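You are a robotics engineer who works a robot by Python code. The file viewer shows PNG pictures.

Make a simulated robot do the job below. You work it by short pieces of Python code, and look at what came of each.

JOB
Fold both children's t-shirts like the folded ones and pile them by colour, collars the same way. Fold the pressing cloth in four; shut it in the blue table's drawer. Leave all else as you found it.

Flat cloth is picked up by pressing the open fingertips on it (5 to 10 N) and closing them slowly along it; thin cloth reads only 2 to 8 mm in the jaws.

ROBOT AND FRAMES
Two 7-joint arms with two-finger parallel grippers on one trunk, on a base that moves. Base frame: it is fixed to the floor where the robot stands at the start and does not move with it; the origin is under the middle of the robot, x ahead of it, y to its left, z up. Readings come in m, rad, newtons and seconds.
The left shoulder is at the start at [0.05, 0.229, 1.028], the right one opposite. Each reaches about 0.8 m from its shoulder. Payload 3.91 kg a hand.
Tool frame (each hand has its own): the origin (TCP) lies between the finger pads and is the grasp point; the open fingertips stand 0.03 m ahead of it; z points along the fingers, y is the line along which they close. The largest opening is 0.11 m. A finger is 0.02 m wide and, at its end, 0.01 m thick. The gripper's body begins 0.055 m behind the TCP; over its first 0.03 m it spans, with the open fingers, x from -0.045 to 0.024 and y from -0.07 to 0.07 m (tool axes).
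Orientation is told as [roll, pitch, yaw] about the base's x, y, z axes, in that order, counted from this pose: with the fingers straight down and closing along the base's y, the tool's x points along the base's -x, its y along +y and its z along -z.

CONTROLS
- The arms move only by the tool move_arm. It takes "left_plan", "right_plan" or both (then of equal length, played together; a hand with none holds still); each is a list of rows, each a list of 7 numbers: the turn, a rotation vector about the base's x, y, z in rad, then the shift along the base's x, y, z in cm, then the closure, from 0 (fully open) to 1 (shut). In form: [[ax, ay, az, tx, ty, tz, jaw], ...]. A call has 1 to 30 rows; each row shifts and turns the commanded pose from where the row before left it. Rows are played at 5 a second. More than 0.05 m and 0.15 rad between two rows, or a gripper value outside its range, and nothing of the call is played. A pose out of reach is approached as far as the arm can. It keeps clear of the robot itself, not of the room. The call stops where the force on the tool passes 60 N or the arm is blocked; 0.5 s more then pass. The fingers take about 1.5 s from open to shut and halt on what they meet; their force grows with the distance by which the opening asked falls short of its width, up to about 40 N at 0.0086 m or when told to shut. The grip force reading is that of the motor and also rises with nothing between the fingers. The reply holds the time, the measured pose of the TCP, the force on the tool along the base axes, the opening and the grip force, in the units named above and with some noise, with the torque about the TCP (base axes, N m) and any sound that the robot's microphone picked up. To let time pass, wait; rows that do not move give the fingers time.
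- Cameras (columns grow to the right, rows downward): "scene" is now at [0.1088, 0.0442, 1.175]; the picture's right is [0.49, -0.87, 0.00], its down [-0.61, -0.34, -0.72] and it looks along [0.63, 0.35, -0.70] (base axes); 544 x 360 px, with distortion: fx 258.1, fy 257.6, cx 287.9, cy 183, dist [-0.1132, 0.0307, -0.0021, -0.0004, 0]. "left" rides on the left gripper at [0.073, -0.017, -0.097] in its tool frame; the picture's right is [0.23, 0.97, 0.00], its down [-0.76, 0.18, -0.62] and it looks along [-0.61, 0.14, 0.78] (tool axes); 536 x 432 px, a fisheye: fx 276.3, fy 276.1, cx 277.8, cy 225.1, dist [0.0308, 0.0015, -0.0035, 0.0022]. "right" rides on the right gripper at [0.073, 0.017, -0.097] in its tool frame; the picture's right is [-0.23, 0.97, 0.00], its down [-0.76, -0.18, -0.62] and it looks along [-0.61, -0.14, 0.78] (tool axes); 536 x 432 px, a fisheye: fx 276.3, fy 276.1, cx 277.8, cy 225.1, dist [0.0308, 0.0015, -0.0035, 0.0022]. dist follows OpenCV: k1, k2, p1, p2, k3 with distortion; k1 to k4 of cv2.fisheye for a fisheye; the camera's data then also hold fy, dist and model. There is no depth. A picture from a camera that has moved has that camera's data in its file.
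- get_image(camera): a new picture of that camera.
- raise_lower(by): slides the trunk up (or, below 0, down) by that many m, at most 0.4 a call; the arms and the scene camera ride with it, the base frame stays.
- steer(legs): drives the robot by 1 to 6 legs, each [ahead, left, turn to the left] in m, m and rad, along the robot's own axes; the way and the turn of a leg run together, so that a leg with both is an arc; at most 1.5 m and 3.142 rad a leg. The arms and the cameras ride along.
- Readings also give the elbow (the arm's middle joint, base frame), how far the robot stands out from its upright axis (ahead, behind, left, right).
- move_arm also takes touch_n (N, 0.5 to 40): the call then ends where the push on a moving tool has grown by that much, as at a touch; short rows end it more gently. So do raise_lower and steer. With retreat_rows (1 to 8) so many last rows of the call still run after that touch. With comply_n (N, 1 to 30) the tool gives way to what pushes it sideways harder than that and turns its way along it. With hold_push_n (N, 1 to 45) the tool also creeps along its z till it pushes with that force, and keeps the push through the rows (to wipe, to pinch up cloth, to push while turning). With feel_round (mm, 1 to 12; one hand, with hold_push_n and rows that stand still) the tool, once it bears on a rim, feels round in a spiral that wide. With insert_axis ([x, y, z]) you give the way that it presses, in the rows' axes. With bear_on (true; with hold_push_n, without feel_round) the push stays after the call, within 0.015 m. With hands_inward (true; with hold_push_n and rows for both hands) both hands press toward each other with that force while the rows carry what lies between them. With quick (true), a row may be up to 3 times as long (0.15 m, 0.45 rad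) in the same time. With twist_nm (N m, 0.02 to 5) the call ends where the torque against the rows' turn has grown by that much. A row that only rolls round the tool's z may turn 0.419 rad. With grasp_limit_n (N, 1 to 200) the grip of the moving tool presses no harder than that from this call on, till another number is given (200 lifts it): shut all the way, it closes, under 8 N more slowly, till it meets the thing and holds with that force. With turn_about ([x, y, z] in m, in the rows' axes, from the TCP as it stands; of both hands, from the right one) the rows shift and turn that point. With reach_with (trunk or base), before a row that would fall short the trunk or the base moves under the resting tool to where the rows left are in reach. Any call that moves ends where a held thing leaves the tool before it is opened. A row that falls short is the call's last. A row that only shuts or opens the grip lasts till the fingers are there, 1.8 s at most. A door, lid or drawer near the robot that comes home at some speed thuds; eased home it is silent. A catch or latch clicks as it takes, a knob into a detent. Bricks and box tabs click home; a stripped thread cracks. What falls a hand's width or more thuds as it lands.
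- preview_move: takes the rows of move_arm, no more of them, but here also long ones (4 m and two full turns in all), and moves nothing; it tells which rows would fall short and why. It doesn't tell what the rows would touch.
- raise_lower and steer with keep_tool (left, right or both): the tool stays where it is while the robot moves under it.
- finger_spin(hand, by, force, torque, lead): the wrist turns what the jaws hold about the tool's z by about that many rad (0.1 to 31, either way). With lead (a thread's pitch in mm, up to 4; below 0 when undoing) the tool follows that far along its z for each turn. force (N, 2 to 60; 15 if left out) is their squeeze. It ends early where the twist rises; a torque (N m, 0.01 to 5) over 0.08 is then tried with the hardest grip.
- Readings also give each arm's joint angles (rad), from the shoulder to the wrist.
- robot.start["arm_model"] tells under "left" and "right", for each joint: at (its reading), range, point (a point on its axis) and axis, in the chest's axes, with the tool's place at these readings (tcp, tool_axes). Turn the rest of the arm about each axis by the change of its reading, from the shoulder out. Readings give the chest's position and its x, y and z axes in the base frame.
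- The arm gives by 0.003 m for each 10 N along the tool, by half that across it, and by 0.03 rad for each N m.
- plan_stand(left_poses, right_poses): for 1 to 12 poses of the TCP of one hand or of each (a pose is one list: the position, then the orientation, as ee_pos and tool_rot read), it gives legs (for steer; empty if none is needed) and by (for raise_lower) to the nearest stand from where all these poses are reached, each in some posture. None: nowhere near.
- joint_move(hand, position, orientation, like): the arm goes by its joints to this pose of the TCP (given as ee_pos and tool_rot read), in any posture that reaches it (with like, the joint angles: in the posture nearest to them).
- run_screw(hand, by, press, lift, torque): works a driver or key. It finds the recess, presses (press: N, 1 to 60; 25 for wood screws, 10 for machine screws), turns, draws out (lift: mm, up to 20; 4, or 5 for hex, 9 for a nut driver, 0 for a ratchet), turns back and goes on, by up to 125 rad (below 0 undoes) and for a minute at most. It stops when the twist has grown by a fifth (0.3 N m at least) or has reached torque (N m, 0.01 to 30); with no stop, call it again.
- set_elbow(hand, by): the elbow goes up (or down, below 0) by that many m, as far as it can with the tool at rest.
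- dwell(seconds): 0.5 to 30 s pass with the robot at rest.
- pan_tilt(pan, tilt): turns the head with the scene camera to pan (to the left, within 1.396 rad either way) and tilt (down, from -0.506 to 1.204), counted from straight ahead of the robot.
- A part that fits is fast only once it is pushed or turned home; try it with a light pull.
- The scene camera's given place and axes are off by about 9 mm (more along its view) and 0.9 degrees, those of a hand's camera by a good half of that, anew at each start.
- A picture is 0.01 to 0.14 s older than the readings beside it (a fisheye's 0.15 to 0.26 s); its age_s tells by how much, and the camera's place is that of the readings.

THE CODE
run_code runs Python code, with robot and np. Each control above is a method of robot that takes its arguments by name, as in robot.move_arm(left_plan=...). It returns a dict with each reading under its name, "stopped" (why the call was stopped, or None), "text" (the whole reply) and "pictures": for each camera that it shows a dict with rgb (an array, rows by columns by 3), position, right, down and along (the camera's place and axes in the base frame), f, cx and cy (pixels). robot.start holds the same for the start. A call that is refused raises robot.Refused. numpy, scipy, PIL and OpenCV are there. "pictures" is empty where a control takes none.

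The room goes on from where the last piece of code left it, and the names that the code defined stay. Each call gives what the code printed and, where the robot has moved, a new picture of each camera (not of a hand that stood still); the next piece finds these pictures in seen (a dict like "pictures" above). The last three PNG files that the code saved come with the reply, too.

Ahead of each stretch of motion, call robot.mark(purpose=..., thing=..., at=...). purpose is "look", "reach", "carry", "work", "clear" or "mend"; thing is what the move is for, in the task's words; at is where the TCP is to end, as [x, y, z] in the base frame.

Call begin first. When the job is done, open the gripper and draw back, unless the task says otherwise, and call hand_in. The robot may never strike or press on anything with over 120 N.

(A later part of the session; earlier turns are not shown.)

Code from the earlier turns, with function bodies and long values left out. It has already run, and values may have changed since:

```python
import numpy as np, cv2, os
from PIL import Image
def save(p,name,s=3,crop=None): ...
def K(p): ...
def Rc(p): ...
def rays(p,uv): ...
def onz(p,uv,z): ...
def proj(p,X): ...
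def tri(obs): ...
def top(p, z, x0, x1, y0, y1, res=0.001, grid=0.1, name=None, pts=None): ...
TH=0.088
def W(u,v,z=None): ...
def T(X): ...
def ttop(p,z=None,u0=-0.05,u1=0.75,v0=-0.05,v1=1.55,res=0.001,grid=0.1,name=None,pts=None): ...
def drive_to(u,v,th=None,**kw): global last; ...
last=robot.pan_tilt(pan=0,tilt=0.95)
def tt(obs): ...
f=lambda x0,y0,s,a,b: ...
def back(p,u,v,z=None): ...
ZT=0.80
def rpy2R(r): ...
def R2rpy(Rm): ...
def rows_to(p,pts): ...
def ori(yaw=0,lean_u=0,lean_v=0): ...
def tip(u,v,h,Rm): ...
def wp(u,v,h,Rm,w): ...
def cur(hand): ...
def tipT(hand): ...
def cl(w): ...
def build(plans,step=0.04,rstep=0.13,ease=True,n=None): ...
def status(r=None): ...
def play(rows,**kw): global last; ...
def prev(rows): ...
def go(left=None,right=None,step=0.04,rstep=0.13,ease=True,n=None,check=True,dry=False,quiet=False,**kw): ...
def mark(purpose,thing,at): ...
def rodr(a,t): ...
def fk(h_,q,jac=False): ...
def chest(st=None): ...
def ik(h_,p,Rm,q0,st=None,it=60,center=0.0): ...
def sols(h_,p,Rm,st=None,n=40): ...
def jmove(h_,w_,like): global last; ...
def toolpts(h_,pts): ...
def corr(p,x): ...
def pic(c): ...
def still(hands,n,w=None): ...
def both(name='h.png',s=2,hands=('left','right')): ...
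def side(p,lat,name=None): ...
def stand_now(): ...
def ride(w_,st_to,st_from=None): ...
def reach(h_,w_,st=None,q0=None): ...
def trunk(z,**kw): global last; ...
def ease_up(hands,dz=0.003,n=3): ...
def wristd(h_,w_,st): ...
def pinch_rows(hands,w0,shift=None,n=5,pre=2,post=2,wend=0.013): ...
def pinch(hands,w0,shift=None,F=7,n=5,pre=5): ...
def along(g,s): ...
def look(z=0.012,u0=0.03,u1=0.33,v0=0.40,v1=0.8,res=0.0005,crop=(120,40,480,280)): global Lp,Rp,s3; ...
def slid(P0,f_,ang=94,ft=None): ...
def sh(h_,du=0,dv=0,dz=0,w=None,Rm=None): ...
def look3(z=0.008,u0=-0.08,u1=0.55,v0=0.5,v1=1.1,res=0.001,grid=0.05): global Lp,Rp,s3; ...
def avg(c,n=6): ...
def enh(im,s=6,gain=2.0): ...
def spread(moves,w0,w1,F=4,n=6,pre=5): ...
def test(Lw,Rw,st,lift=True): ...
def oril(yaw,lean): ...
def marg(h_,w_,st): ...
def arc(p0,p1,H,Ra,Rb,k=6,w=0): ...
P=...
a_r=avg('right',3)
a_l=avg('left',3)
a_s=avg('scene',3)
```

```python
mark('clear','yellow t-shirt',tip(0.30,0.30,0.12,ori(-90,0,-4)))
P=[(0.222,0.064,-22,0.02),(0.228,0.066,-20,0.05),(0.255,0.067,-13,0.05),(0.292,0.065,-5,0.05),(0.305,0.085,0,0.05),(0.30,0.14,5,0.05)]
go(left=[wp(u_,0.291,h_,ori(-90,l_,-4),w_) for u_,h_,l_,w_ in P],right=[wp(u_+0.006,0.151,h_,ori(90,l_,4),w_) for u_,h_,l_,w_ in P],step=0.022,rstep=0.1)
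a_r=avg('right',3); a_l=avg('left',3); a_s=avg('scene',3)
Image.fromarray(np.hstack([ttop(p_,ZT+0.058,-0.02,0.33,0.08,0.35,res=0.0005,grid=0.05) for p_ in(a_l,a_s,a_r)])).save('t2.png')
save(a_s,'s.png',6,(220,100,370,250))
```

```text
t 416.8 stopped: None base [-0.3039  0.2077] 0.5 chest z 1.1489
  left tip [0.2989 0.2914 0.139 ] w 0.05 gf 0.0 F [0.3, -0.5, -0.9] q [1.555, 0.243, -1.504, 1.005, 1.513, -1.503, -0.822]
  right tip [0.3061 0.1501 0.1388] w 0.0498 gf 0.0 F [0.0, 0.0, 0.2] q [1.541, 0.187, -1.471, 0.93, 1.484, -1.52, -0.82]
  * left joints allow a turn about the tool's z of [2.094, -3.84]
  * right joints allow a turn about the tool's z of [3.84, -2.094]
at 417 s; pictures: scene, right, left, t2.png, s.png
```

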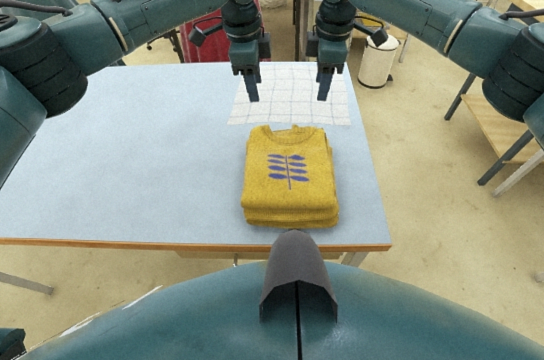

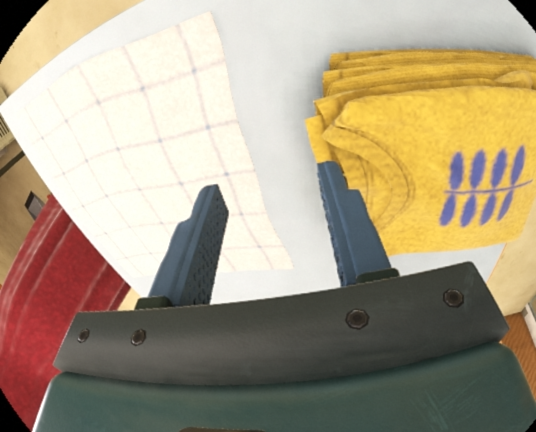

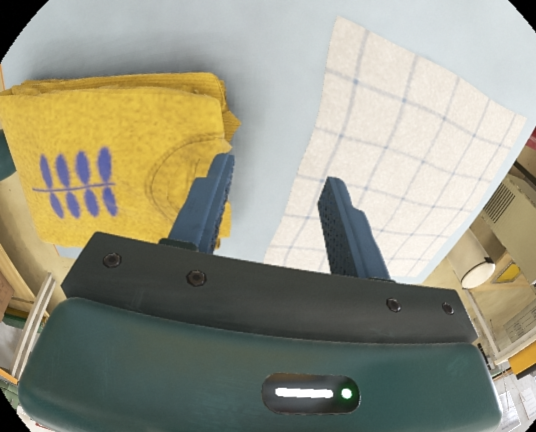

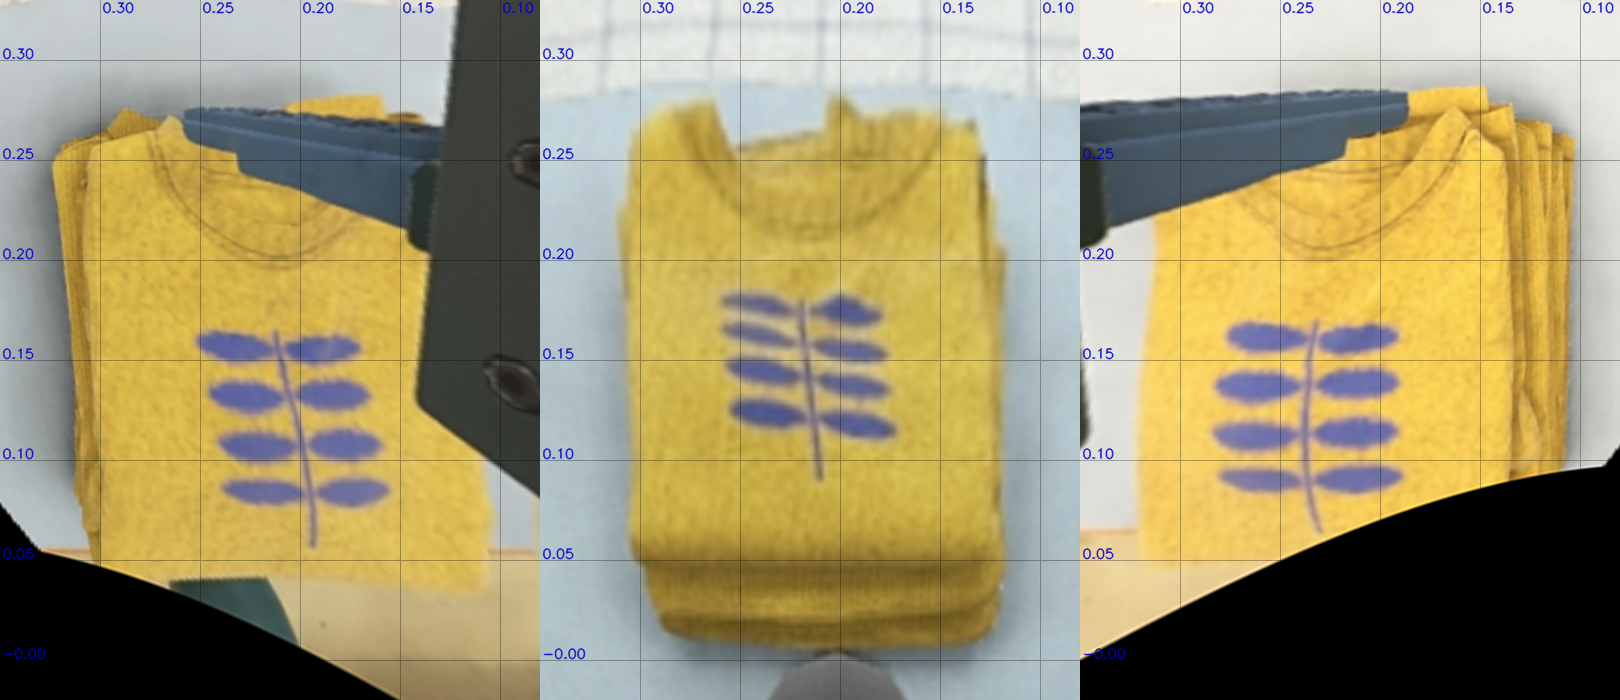

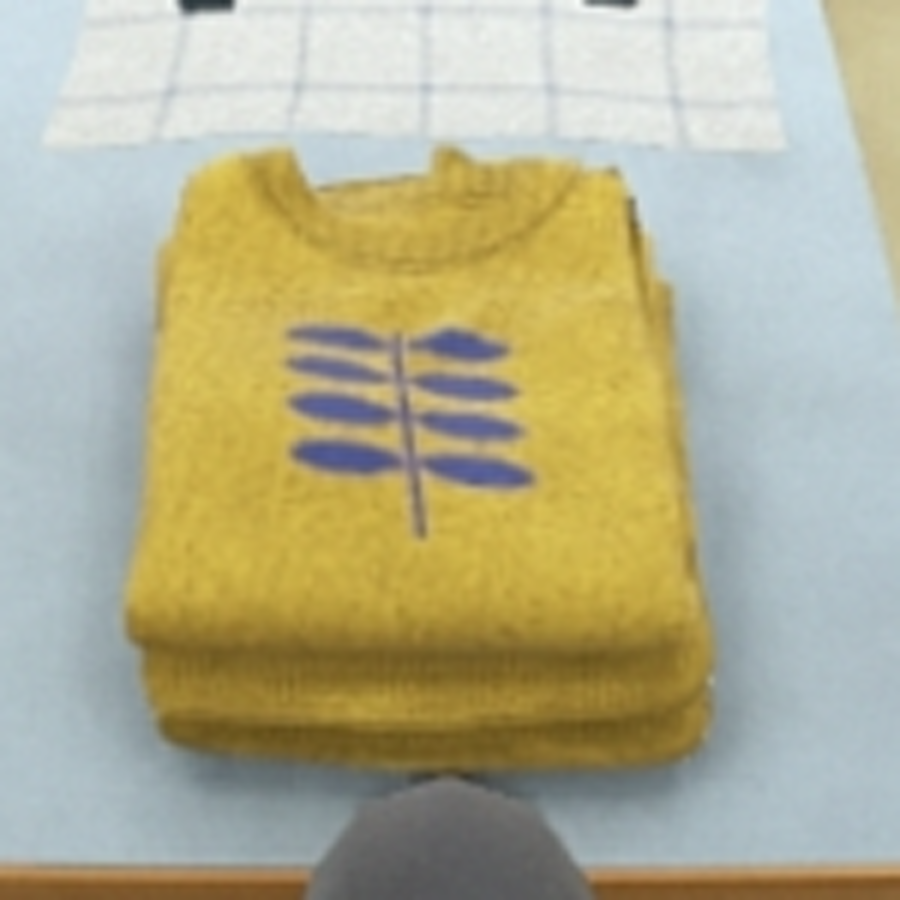

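```python
def rectpt(p,u,v,h): return proj(p,W(u,v,ZT+h))[0]
for (ul,vl),(ur,vr) in [((0.165,0.212),(0.17,0.232)),((0.13,0.205),(0.137,0.238)),((0.085,0.195),(0.091,0.237)),((0.057,0.194),(0.064,0.23)),((0.157,0.252),(0.162,0.277)),((0.084,0.156),(0.092,0.189)),((0.085,0.238),(0.092,0.281)),((0.2,0.212),(0.205,0.226))]:
    X,e=tt([(a_l,rectpt(a_l,ul,vl,0.058)),(a_r,rectpt(a_r,ur,vr,0.058))]); print(np.round(X-[0,0,ZT],3),e)
```

```text
[0.174 0.223 0.07 ] [0.0023 0.0023]
[0.147 0.223 0.078] [0.0031 0.0031]
[0.111 0.218 0.082] [0.0026 0.0026]
[0.083 0.214 0.079] [0.0027 0.0027]
[0.168 0.262 0.073] [0.0023 0.0023]
[0.106 0.179 0.077] [0.0032 0.0032]
[0.112 0.256 0.083] [0.0029 0.0029]
[0.206 0.22  0.067] [0.0024 0.0024]
at 417 s; pictures: none, as the robot has not moved
```

```python
SL=ori(-90,0,-16); SR=ori(90,0,16)
mark('work','yellow t-shirt',tip(0.11,0.262,0.05,SL))
go(left=[wp(0.18,0.275,0.135,ori(-90,0,-12),0.055),wp(0.11,0.268,0.10,SL,0.055),wp(0.11,0.266,0.062,SL,0.055)],right=[wp(0.18,0.17,0.135,ori(90,0,12),0.055),wp(0.11,0.177,0.10,SR,0.055),wp(0.11,0.179,0.06,SR,0.055)],step=0.035,quiet=True)
play(still(['left','right'],7),hold_push_n=9); status()
mark('clear','yellow t-shirt',tip(0.16,0.33,0.16,SL))
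go(left=[sh('left',0,0.015,0.06),wp(0.16,0.33,0.16,ori(-75,5,-8),0.055)],right=[sh('right',0,-0.015,0.06),wp(0.16,0.11,0.16,ori(75,5,8),0.055)],step=0.04)
a_r=avg('right',3); a_l=avg('left',3); a_s=avg('scene',3)
Image.fromarray(np.hstack([ttop(p_,ZT+0.07,-0.02,0.33,0.08,0.35,res=0.0005,grid=0.05) for p_ in(a_l,a_s,a_r)])).save('t2.png')
save(a_s,'s.png',6,(220,100,370,250))
```

```text
t 421.7 stopped: None base [-0.3039  0.2077] 0.5 chest z 1.15
  left tip [0.1104 0.2637 0.0562] w 0.0553 gf 0.0 F [-0.9, 1.4, 7.6] q [1.302, 0.609, -1.515, 1.869, 1.417, -1.278, -0.325]
  right tip [0.1097 0.1821 0.0544] w 0.0529 gf 1.0 F [0.5, -2.1, 7.8] q [1.299, 0.553, -1.518, 1.854, 1.391, -1.279, -0.283]
  * left_mean force [-0.41, 0.72, 6.05]
  * right_mean force [0.5, -1.44, 5.1]
  * left joints allow a turn about the tool's z of [2.618, -3.316]
  * right joints allow a turn about the tool's z of [3.316, -2.618]
t 424.1 stopped: None base [-0.3039  0.2077] 0.5 chest z 1.15
  left tip [0.1602 0.3303 0.1556] w 0.0554 gf 0.0 F [0.4, -1.0, -0.7] q [1.501, 0.677, -1.412, 1.81, 1.532, -1.532, -0.194]
  right tip [0.16   0.1105 0.1568] w 0.0554 gf 0.1 F [0.0, -0.1, 0.3] q [1.499, 0.641, -1.405, 1.801, 1.529, -1.541, -0.147]
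  * left joints allow a turn about the tool's z of [2.793, -3.142]
  * right joints allow a turn about the tool's z of [3.142, -2.793]
at 424 s; pictures: scene, right, left, t2.png, s.png
```

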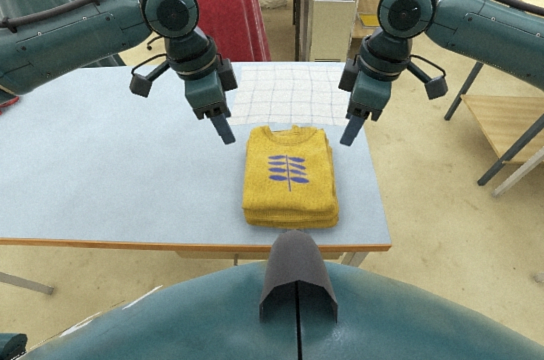

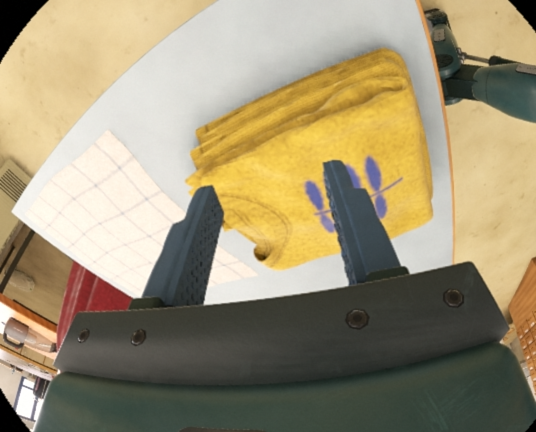

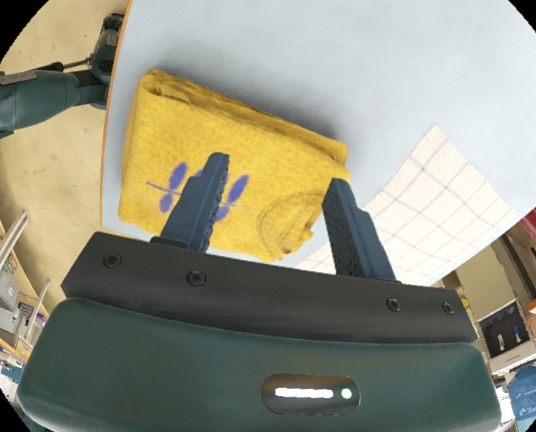

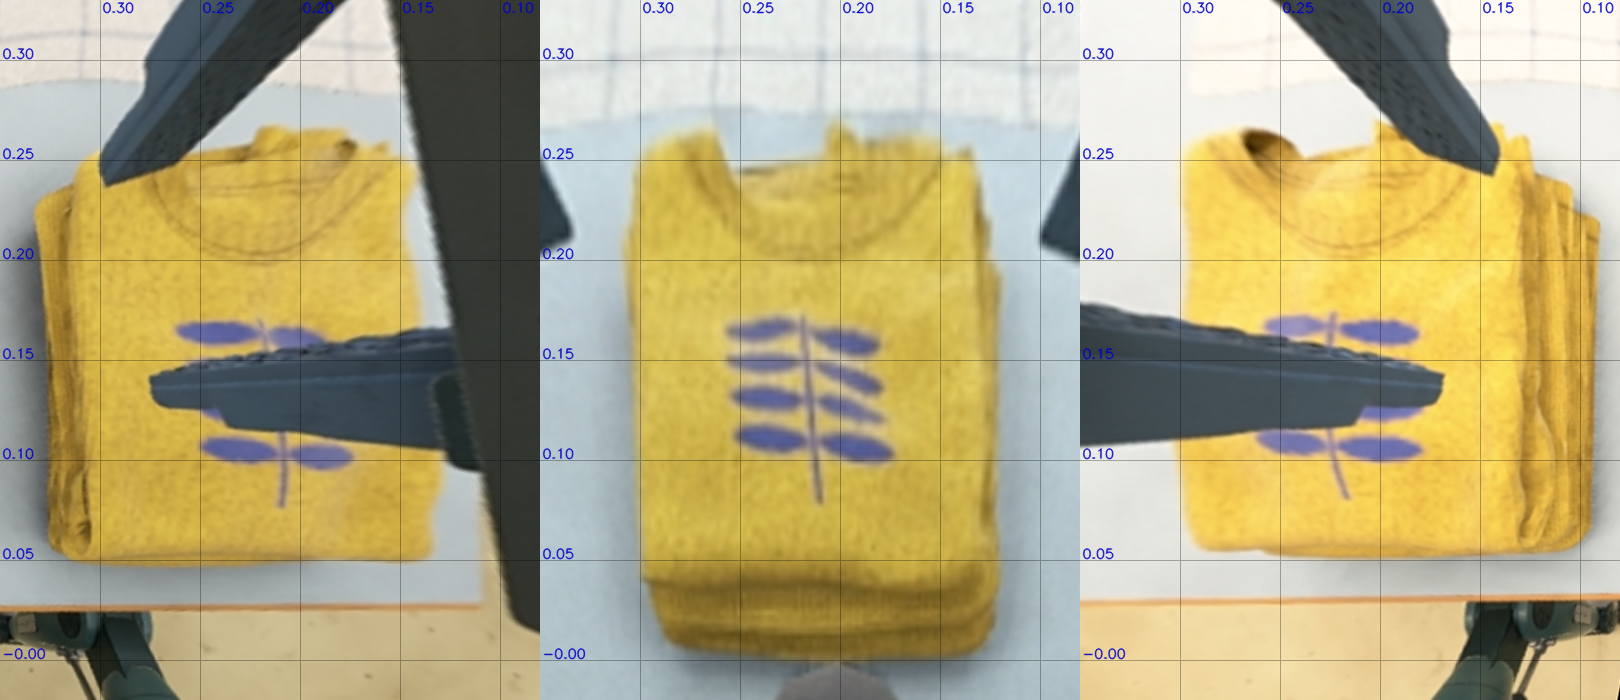

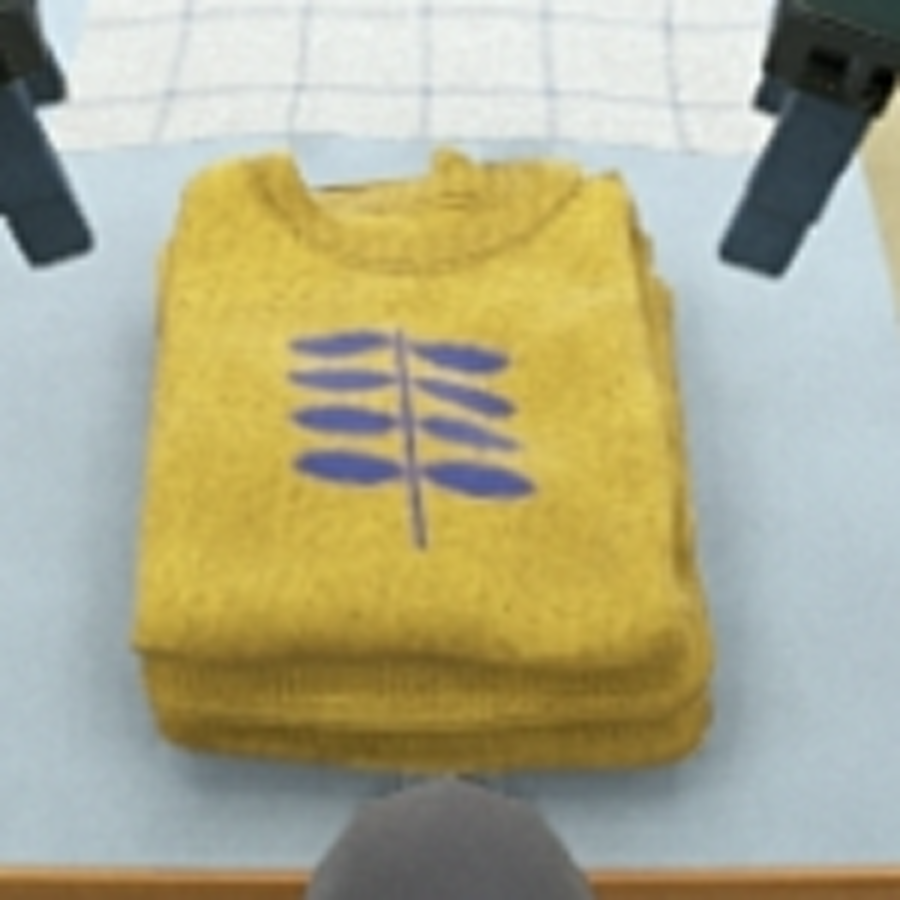

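```python
st=(-0.215,1.20,0,1.15)
mark('reach','red t-shirt',tip(0.40,1.10,0.17,ori(20,22,8)))
go(left=[ride(wp(0.40,1.38,0.17,ori(-25,22,-10),0.04),st)],right=[ride(wp(0.40,1.09,0.17,ori(25,22,10),0.04),st)],step=0.045,rstep=0.145,quiet=True)
x,y,hh=last['robot x, y, heading']; print(stand_now())
last=robot.steer(legs=[[0.0,0.45,float(TH-hh)],[0.085,0.54,0.0]]); status()
a_r=avg('right'); a_l=avg('left'); a_s=avg('scene')
Image.fromarray(np.hstack([ttop(p_,ZT+0.03,0.33,0.68,1.08,1.40,res=0.0006,grid=0.05) for p_ in(a_l,a_s,a_r)])).save('t2.png')
```

```text
(np.float64(-0.30392074883794584), np.float64(0.20771427111727836), np.float64(0.5156620156177414), 1.1503)
t 439.8 stopped: stopped in leg 2: the robot was blocked (the scanner: something stands in the base's way); the commanded pose is now the measured one base [-0.2261  1.208 ] 0.9 chest z 1.1503
  left tip [0.3896 1.3972 0.1703] w 0.0404 gf 0.0 F [-0.1, -0.7, -1.2] q [1.484, 0.667, -1.37, 1.438, 1.342, -1.307, 0.332]
  right tip [0.3945 1.1067 0.1701] w 0.0406 gf 0.2 F [0.0, 0.3, 0.5] q [1.501, 0.522, -1.398, 1.405, 1.304, -1.309, 0.452]
  * stops so far 1
  * stopped in leg 2 the robot was blocked (the scanner: something stands in the base's way); the commanded pose is now the measured one
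at 440 s; pictures: scene, right, left, t2.png
```

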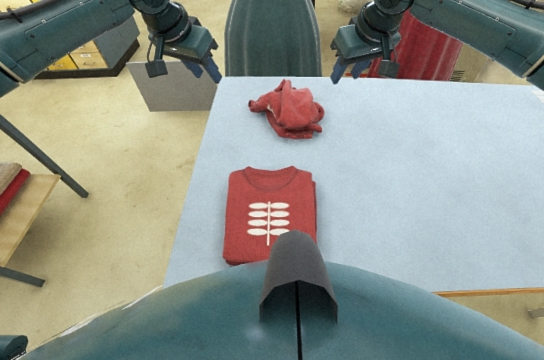

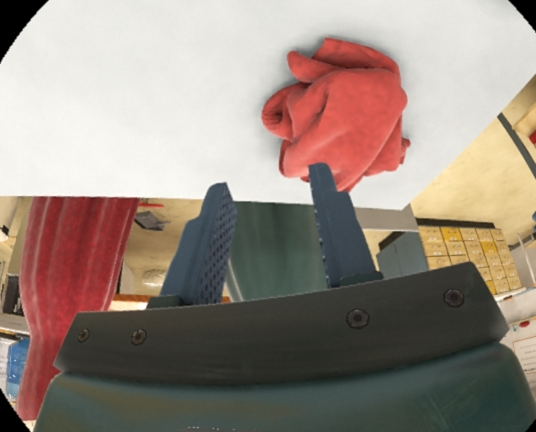

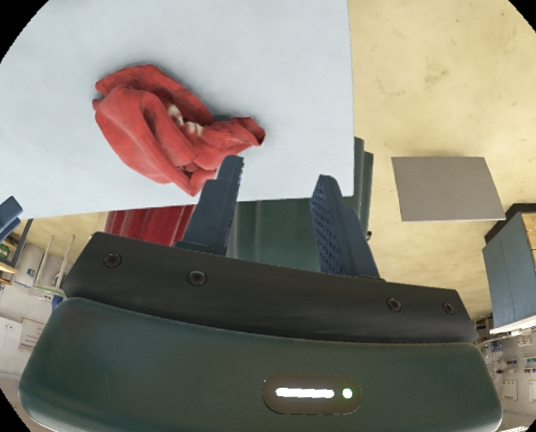

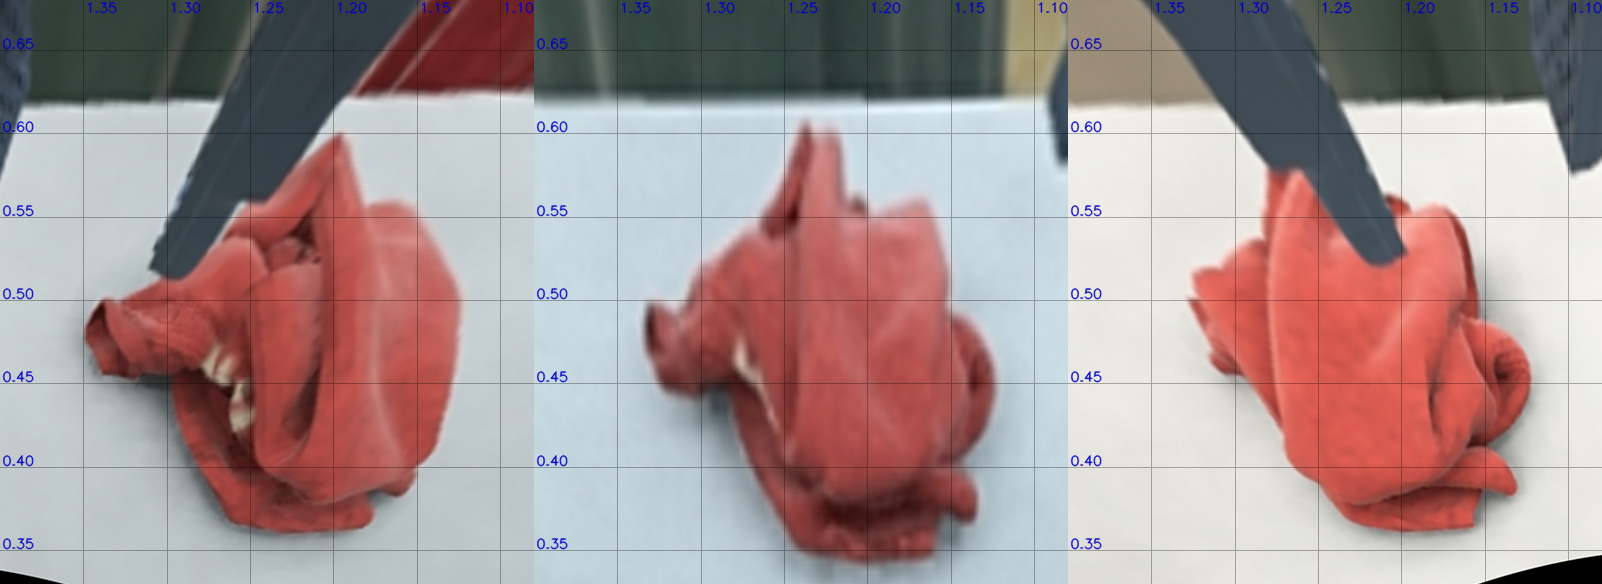

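```python
a_r=avg('right',10); a_l=avg('left',10); a_s=avg('scene',10)
Image.fromarray(enh(a_l['rgb'][50:210,80:280],6,2.0)).save('l.png')
Image.fromarray(enh(a_r['rgb'][25:205,250:425],6,2.0)).save('r.png')
Image.fromarray(enh(a_s['rgb'][70:150,238:335],11,2.0)).save('s.png')
```

```text
at 440 s; pictures: l.png, r.png, s.png
```

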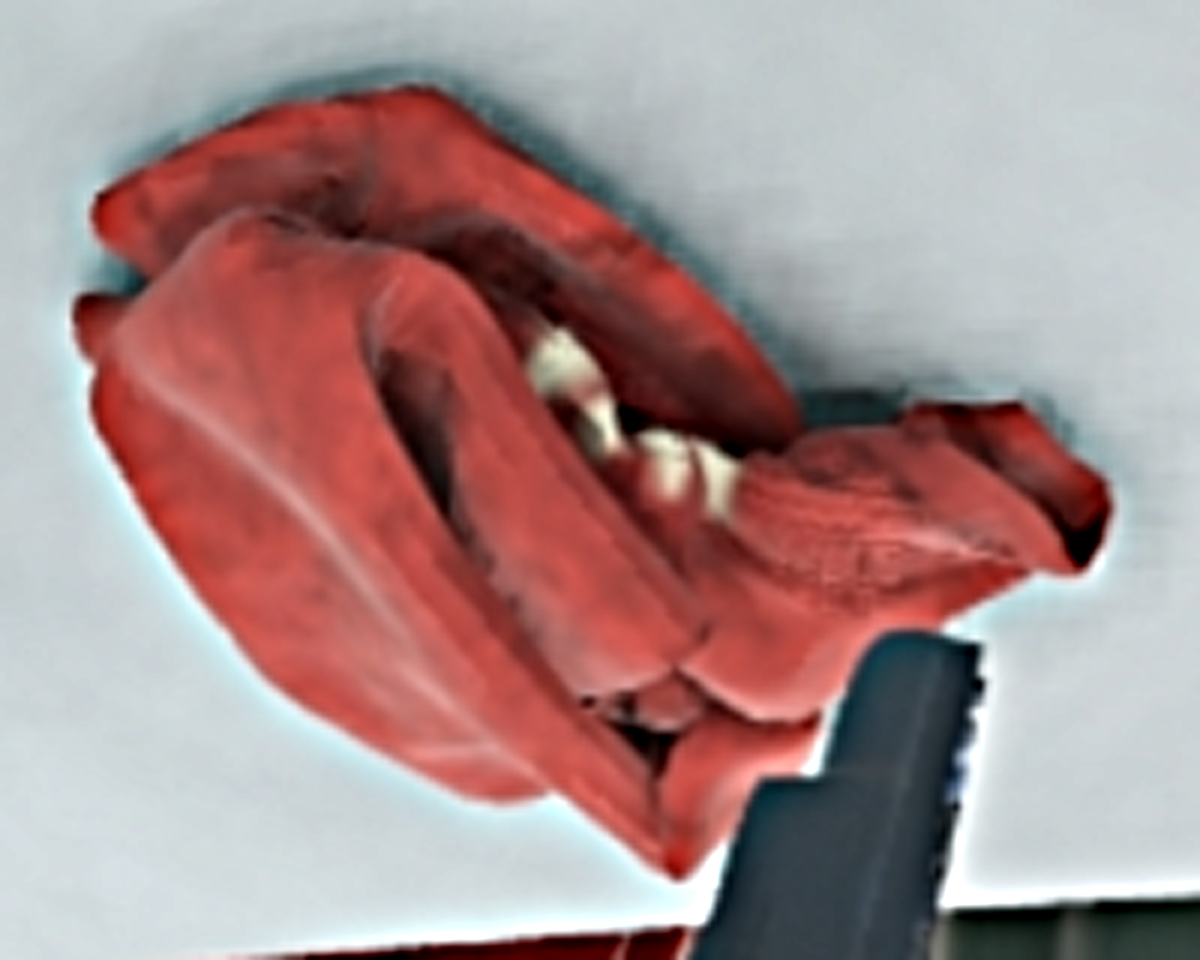

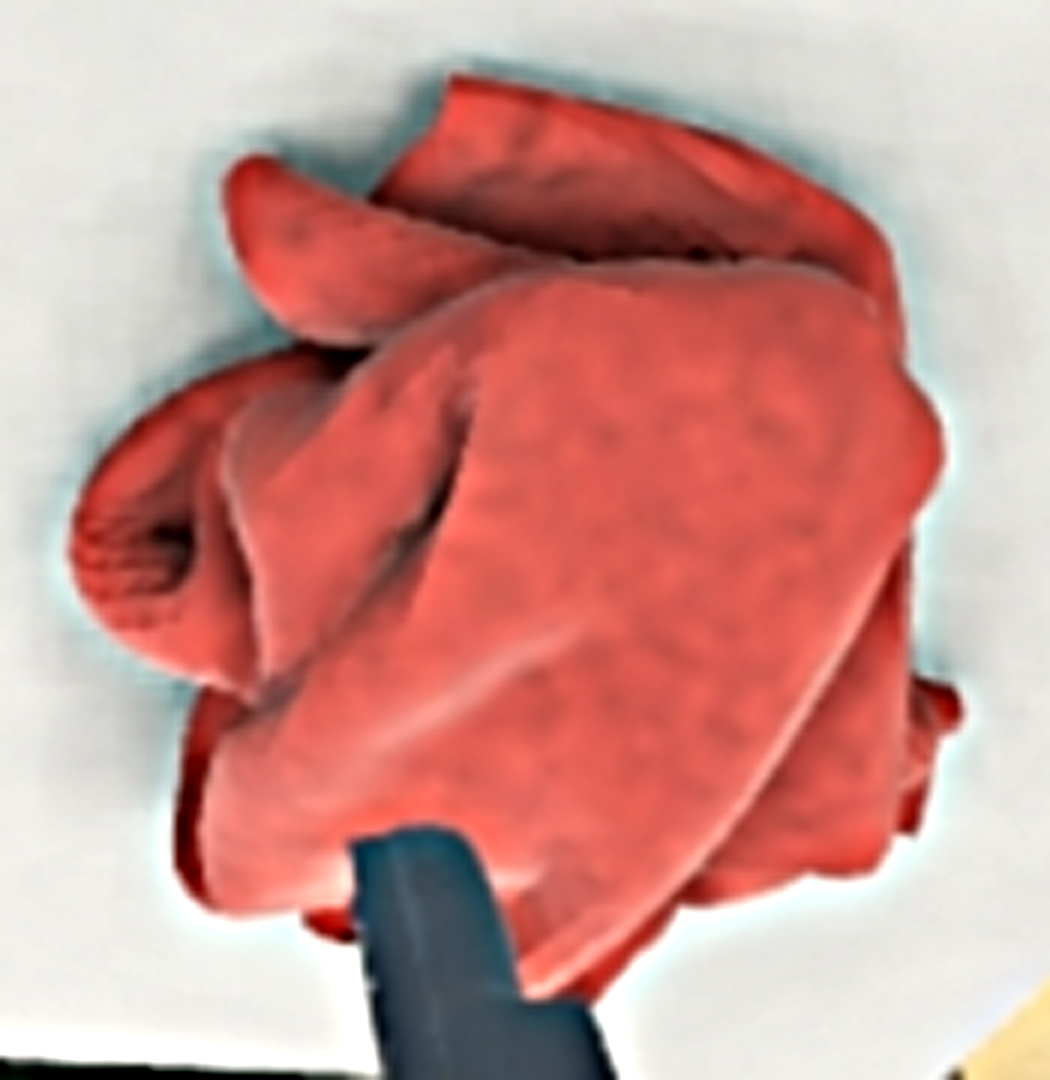

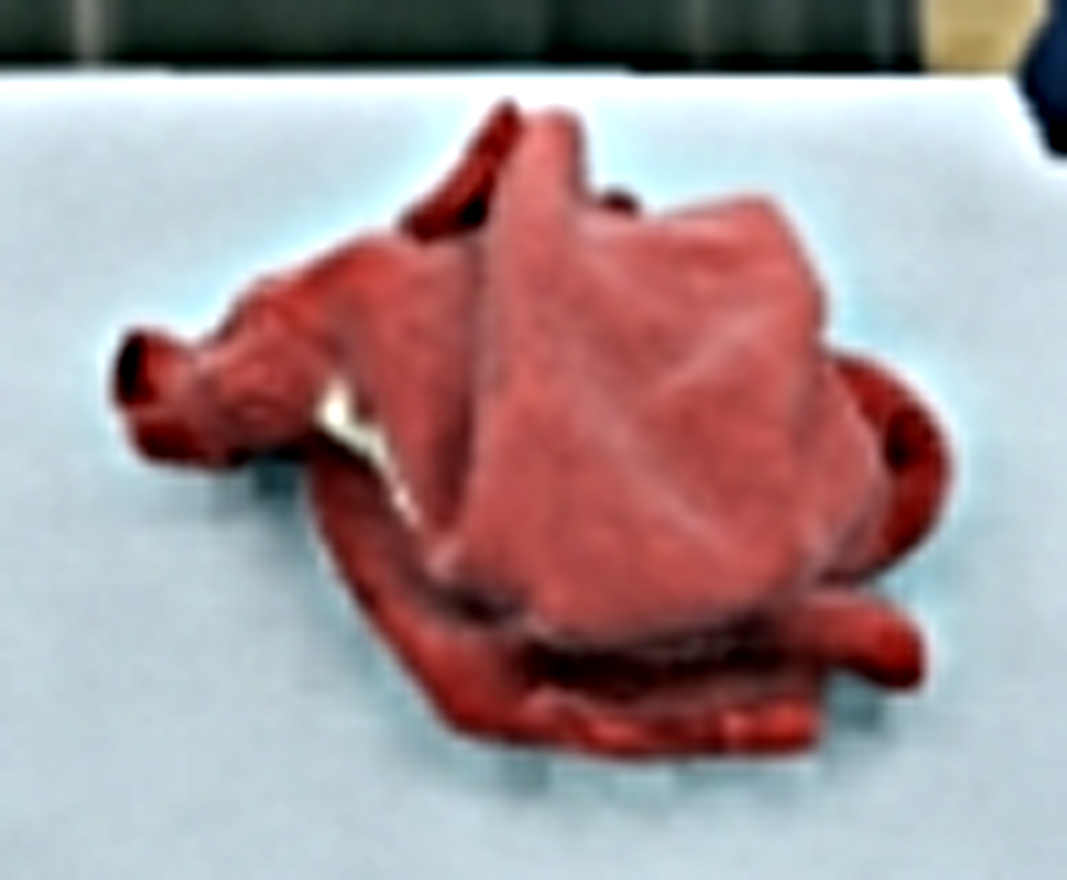

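```python
print(tt([(a_l,f(80,50,6,1085,560)),(a_s,f(238,70,11,135,340))]),tt([(a_l,f(80,50,6,1020,405)),(a_s,f(238,70,11,140,450))]),tt([(a_l,f(80,50,6,720,480)),(a_s,f(238,70,11,335,400))]))
RF=oril(0,25)
mark('reach','red t-shirt',tip(0.465,1.325,0.01,RF))
go(left=[wp(0.43,1.345,0.11,oril(-8,24),0.045),wp(0.45,1.328,0.06,RF,0.045)],step=0.035)
a_l=avg('left'); Image.fromarray(enh(a_l['rgb'][20:250,60:380],3.5,1.8)).save('l.png')
ttop(a_l,ZT+0.02,0.38,0.56,1.22,1.40,res=0.00025,grid=0.02,name='t.png')
```

```text
(array([0.5121, 1.334 , 0.8156]), array([0.0008, 0.0008])) (array([0.4741, 1.3294, 0.809 ]), array([0.0011, 0.0011])) (array([0.4615, 1.2763, 0.8348]), array([0.0012, 0.0012]))
t 441.5 stopped: None base [-0.2261  1.208 ] 0.9 chest z 1.1503
  left tip [0.45   1.3283 0.0598] w 0.0434 gf 0.0 F [0.3, -0.3, -0.7] q [1.344, 0.274, -1.454, 1.009, 1.051, -1.175, 0.787]
  right tip [0.3945 1.1068 0.1702] w 0.0406 gf 0.1 F [-0.2, 0.3, 0.5] q [1.501, 0.522, -1.398, 1.405, 1.304, -1.309, 0.452]
  * left joints allow a turn about the tool's z of [3.84, -2.967]
  * stops so far 1
at 441 s; pictures: scene, left, l.png, t.png
```

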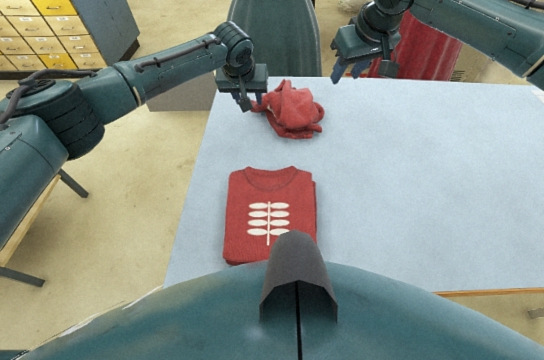

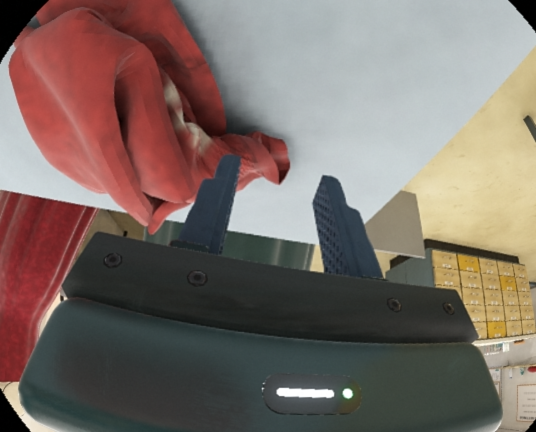

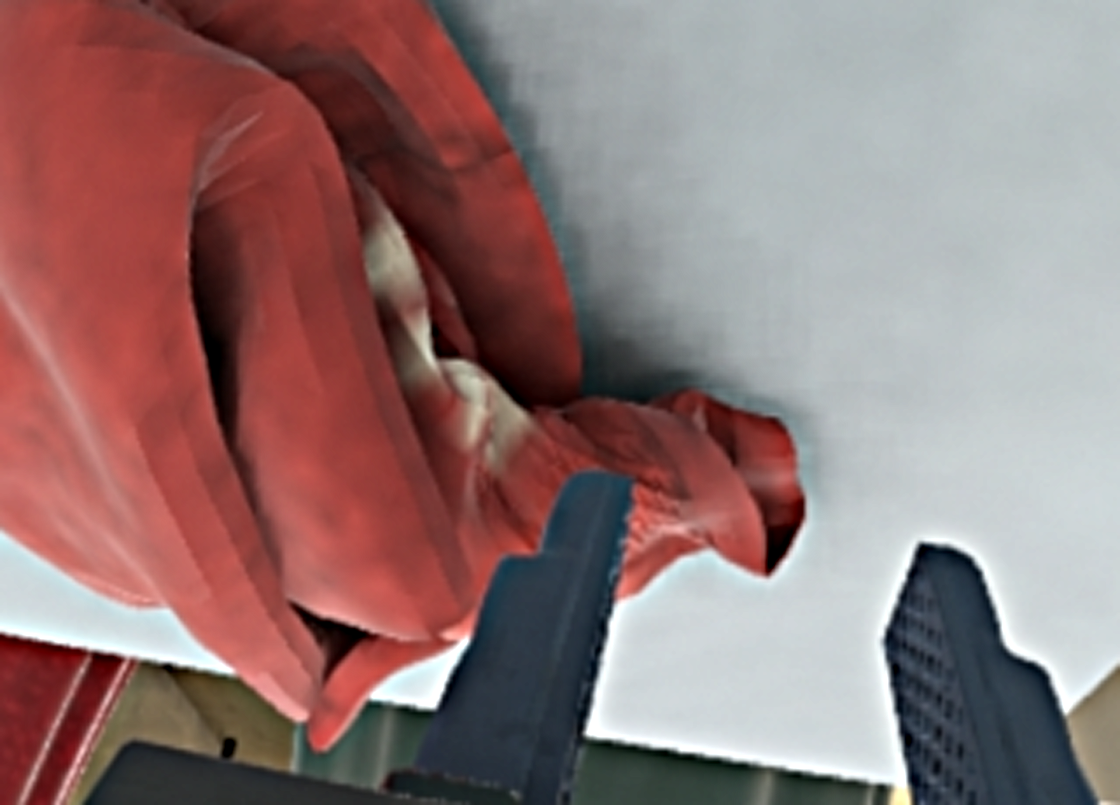

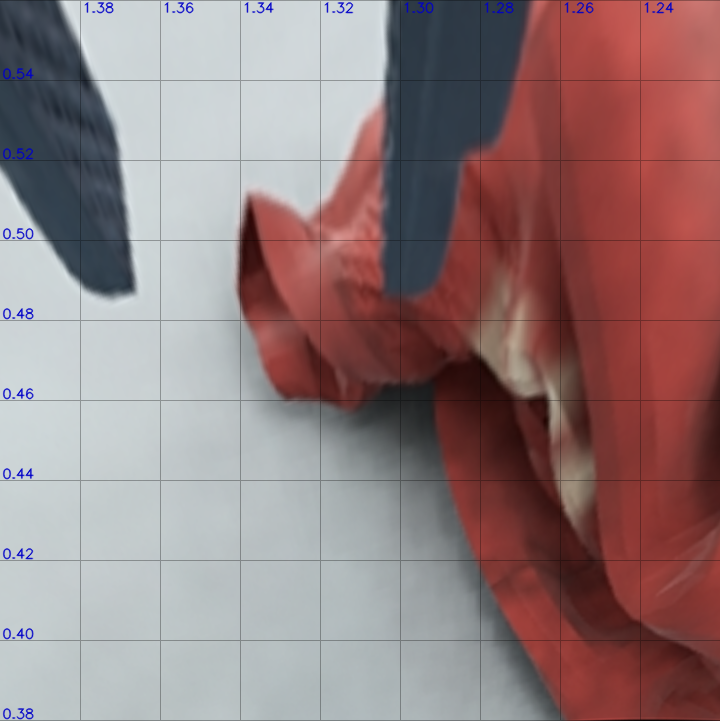

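```python
RF=oril(0,28)
go(left=[wp(0.47,1.329,0.04,RF,0.036),wp(0.483,1.329,0.018,RF,0.036)],step=0.025,quiet=True)
pinch(['left'],0.036,F=5,pre=5)
mark('carry','red t-shirt',tip(0.36,1.18,0.58,oril(-20,65)))
Lw=[wp(0.48,1.315,0.08,RF,0),wp(0.45,1.26,0.28,oril(-8,42),0),wp(0.40,1.22,0.45,oril(-15,58),0),wp(0.36,1.20,0.58,oril(-20,68),0)]
Rw=[wp(0.385,1.08,0.18,ori(25,22,12),0.04),wp(0.35,1.02,0.2,ori(25,25,15),0.04),wp(0.31,0.97,0.22,ori(25,28,18),0.04),wp(0.28,0.94,0.24,ori(25,30,20),0.04)]
go(left=Lw,right=Rw,step=0.04)
```

```text
t 446.8 stopped: None base [-0.2261  1.2079] 0.9 chest z 1.1499
  left tip [0.4912 1.3273 0.0064] w 0.0 gf 31.5 F [-0.2, -1.7, 5.8] q [1.281, 0.072, -1.459, 0.56, 1.077, -0.953, 0.581]
  right tip [0.3937 1.1066 0.1704] w 0.0406 gf 0.1 F [-0.1, 0.4, 0.3] q [1.501, 0.522, -1.398, 1.405, 1.304, -1.311, 0.452]
  * left_mean force [-0.18, -0.93, 2.52]
  * right_mean force [-0.07, 0.28, 0.35]
  * left joints allow a turn about the tool's z of [3.665, -2.443]
  * stops so far 1
t 450.8 stopped: None base [-0.2261  1.208 ] 0.9 chest z 1.1507
  left tip [0.3591 1.2017 0.5763] w 0.0 gf 30.6 F [-0.6, -1.1, -1.8] q [2.018, 0.264, -1.141, 1.396, 1.054, -1.347, 0.808]
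  right tip [0.2805 0.9402 0.2394] w 0.0406 gf 0.0 F [0.1, 0.4, 0.5] q [1.45, 1.279, -1.208, 1.981, 1.555, -1.187, 0.29]
  * left joints allow a turn about the tool's z of [3.84, -2.793]
  * right joints allow a turn about the tool's z of [2.618, -3.142]
  * stops so far 1
at 451 s; pictures: scene, right, left
```

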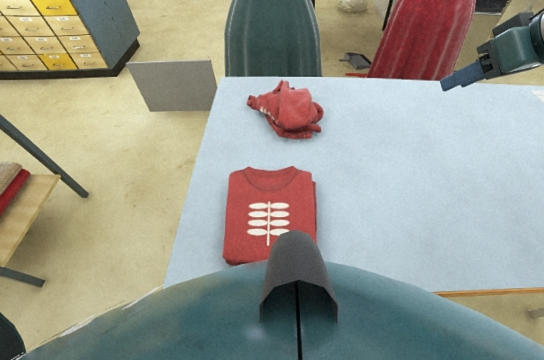

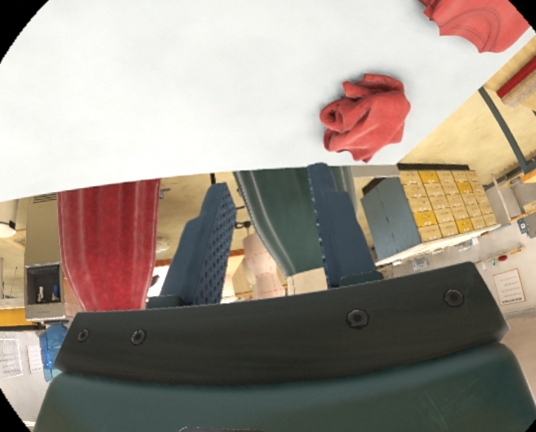

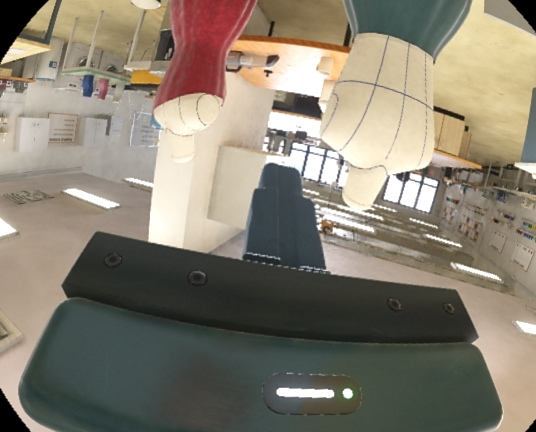

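```python
RF=oril(-35,20)
mark('mend','red t-shirt',tip(0.47,1.32,0.07,RF))
go(left=[wp(0.42,1.27,0.3,oril(-28,40),0.04),wp(0.45,1.335,0.09,RF,0.06)],step=0.048)
a_l=avg('left'); a_s=avg('scene'); Image.fromarray(enh(a_l['rgb'][20:250,100:420],3.5,1.8)).save('l.png')
ttop(a_l,ZT+0.015,0.38,0.58,1.20,1.40,res=0.00025,grid=0.02,name='t.png')
```

```text
t 453.8 stopped: None base [-0.2261  1.208 ] 0.9 chest z 1.1494
  left tip [0.4494 1.3352 0.09  ] w 0.0606 gf 0.1 F [0.1, -0.7, -0.9] q [1.396, 0.291, -1.374, 0.857, 1.377, -1.222, -0.084]
  right tip [0.2806 0.9405 0.2394] w 0.0406 gf 0.1 F [-0.2, 0.5, 0.4] q [1.452, 1.276, -1.206, 1.979, 1.557, -1.192, 0.29]
  * left joints allow a turn about the tool's z of [2.793, -3.142]
  * stops so far 1
at 454 s; pictures: scene, left, l.png, t.png
```

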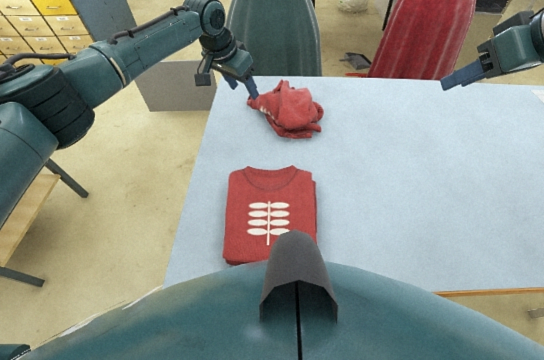

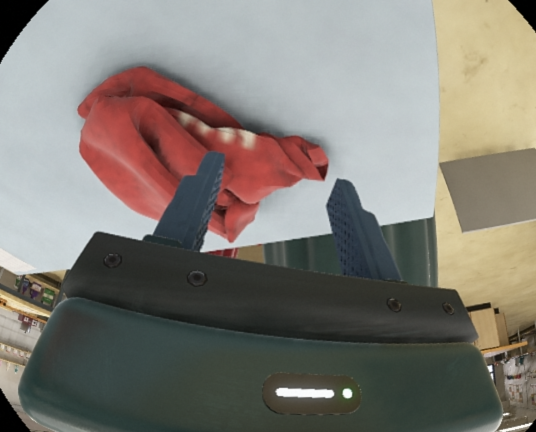

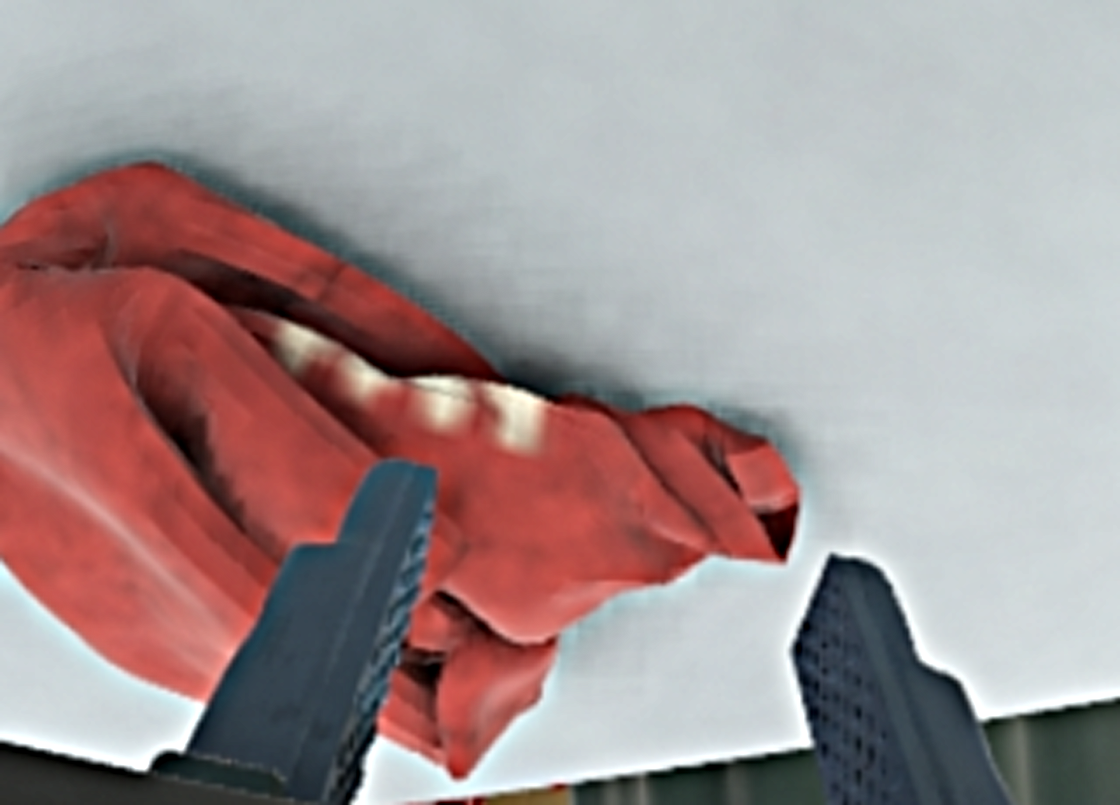

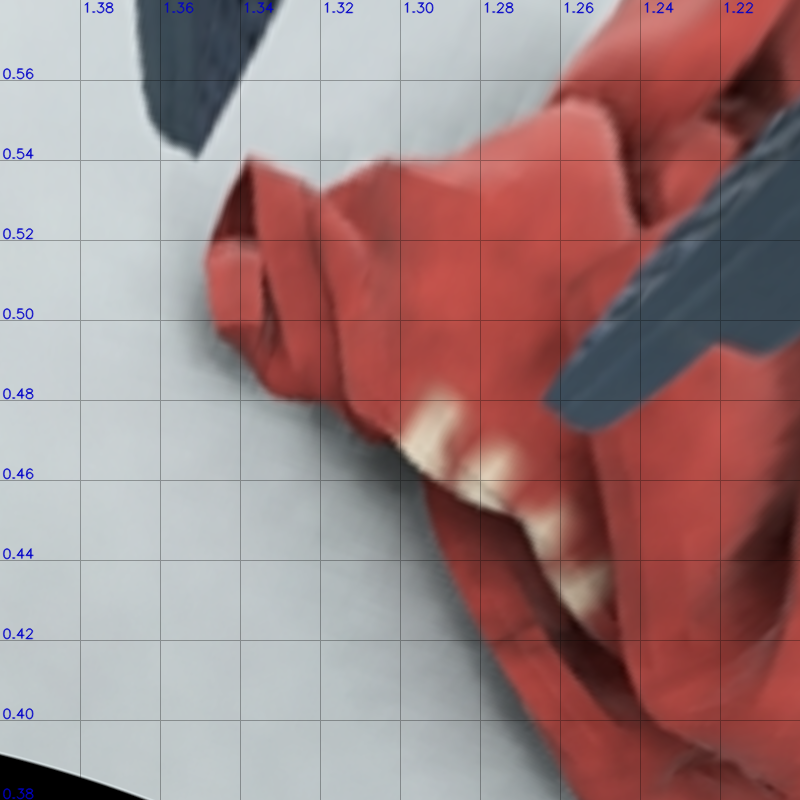

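```python
RF=oril(0,31)
mark('mend','red t-shirt',tip(0.508,1.33,0.008,RF))
go(left=[wp(0.50,1.331,0.065,RF,0.05),wp(0.508,1.33,0.04,RF,0.05),wp(0.507,1.33,0.012,RF,0.05)],step=0.022,quiet=True)
pinch(['left'],0.05,F=6,pre=3,n=6)
a_l=avg('left',3); Image.fromarray(enh(a_l['rgb'][20:280,100:420],3,1.5)).save('l.png')
```

```text
t 459.8 stopped: None base [-0.2261  1.208 ] 0.9 chest z 1.1502
  left tip [0.5122 1.3285 0.0105] w 0.0038 gf 40.1 F [0.3, -0.8, 5.7] q [1.286, -0.014, -1.436, 0.377, 1.082, -0.859, 0.501]
  right tip [0.28   0.9404 0.2396] w 0.0406 gf 0.0 F [-0.2, 0.5, 0.3] q [1.45, 1.278, -1.208, 1.979, 1.555, -1.189, 0.29]
  * left_mean force [-0.21, -1.31, 4.77]
  * right_mean force [-0.2, 0.46, 0.35]
  * left joints allow a turn about the tool's z of [3.491, -2.443]
  * stops so far 1
at 460 s; pictures: scene, left, l.png
```

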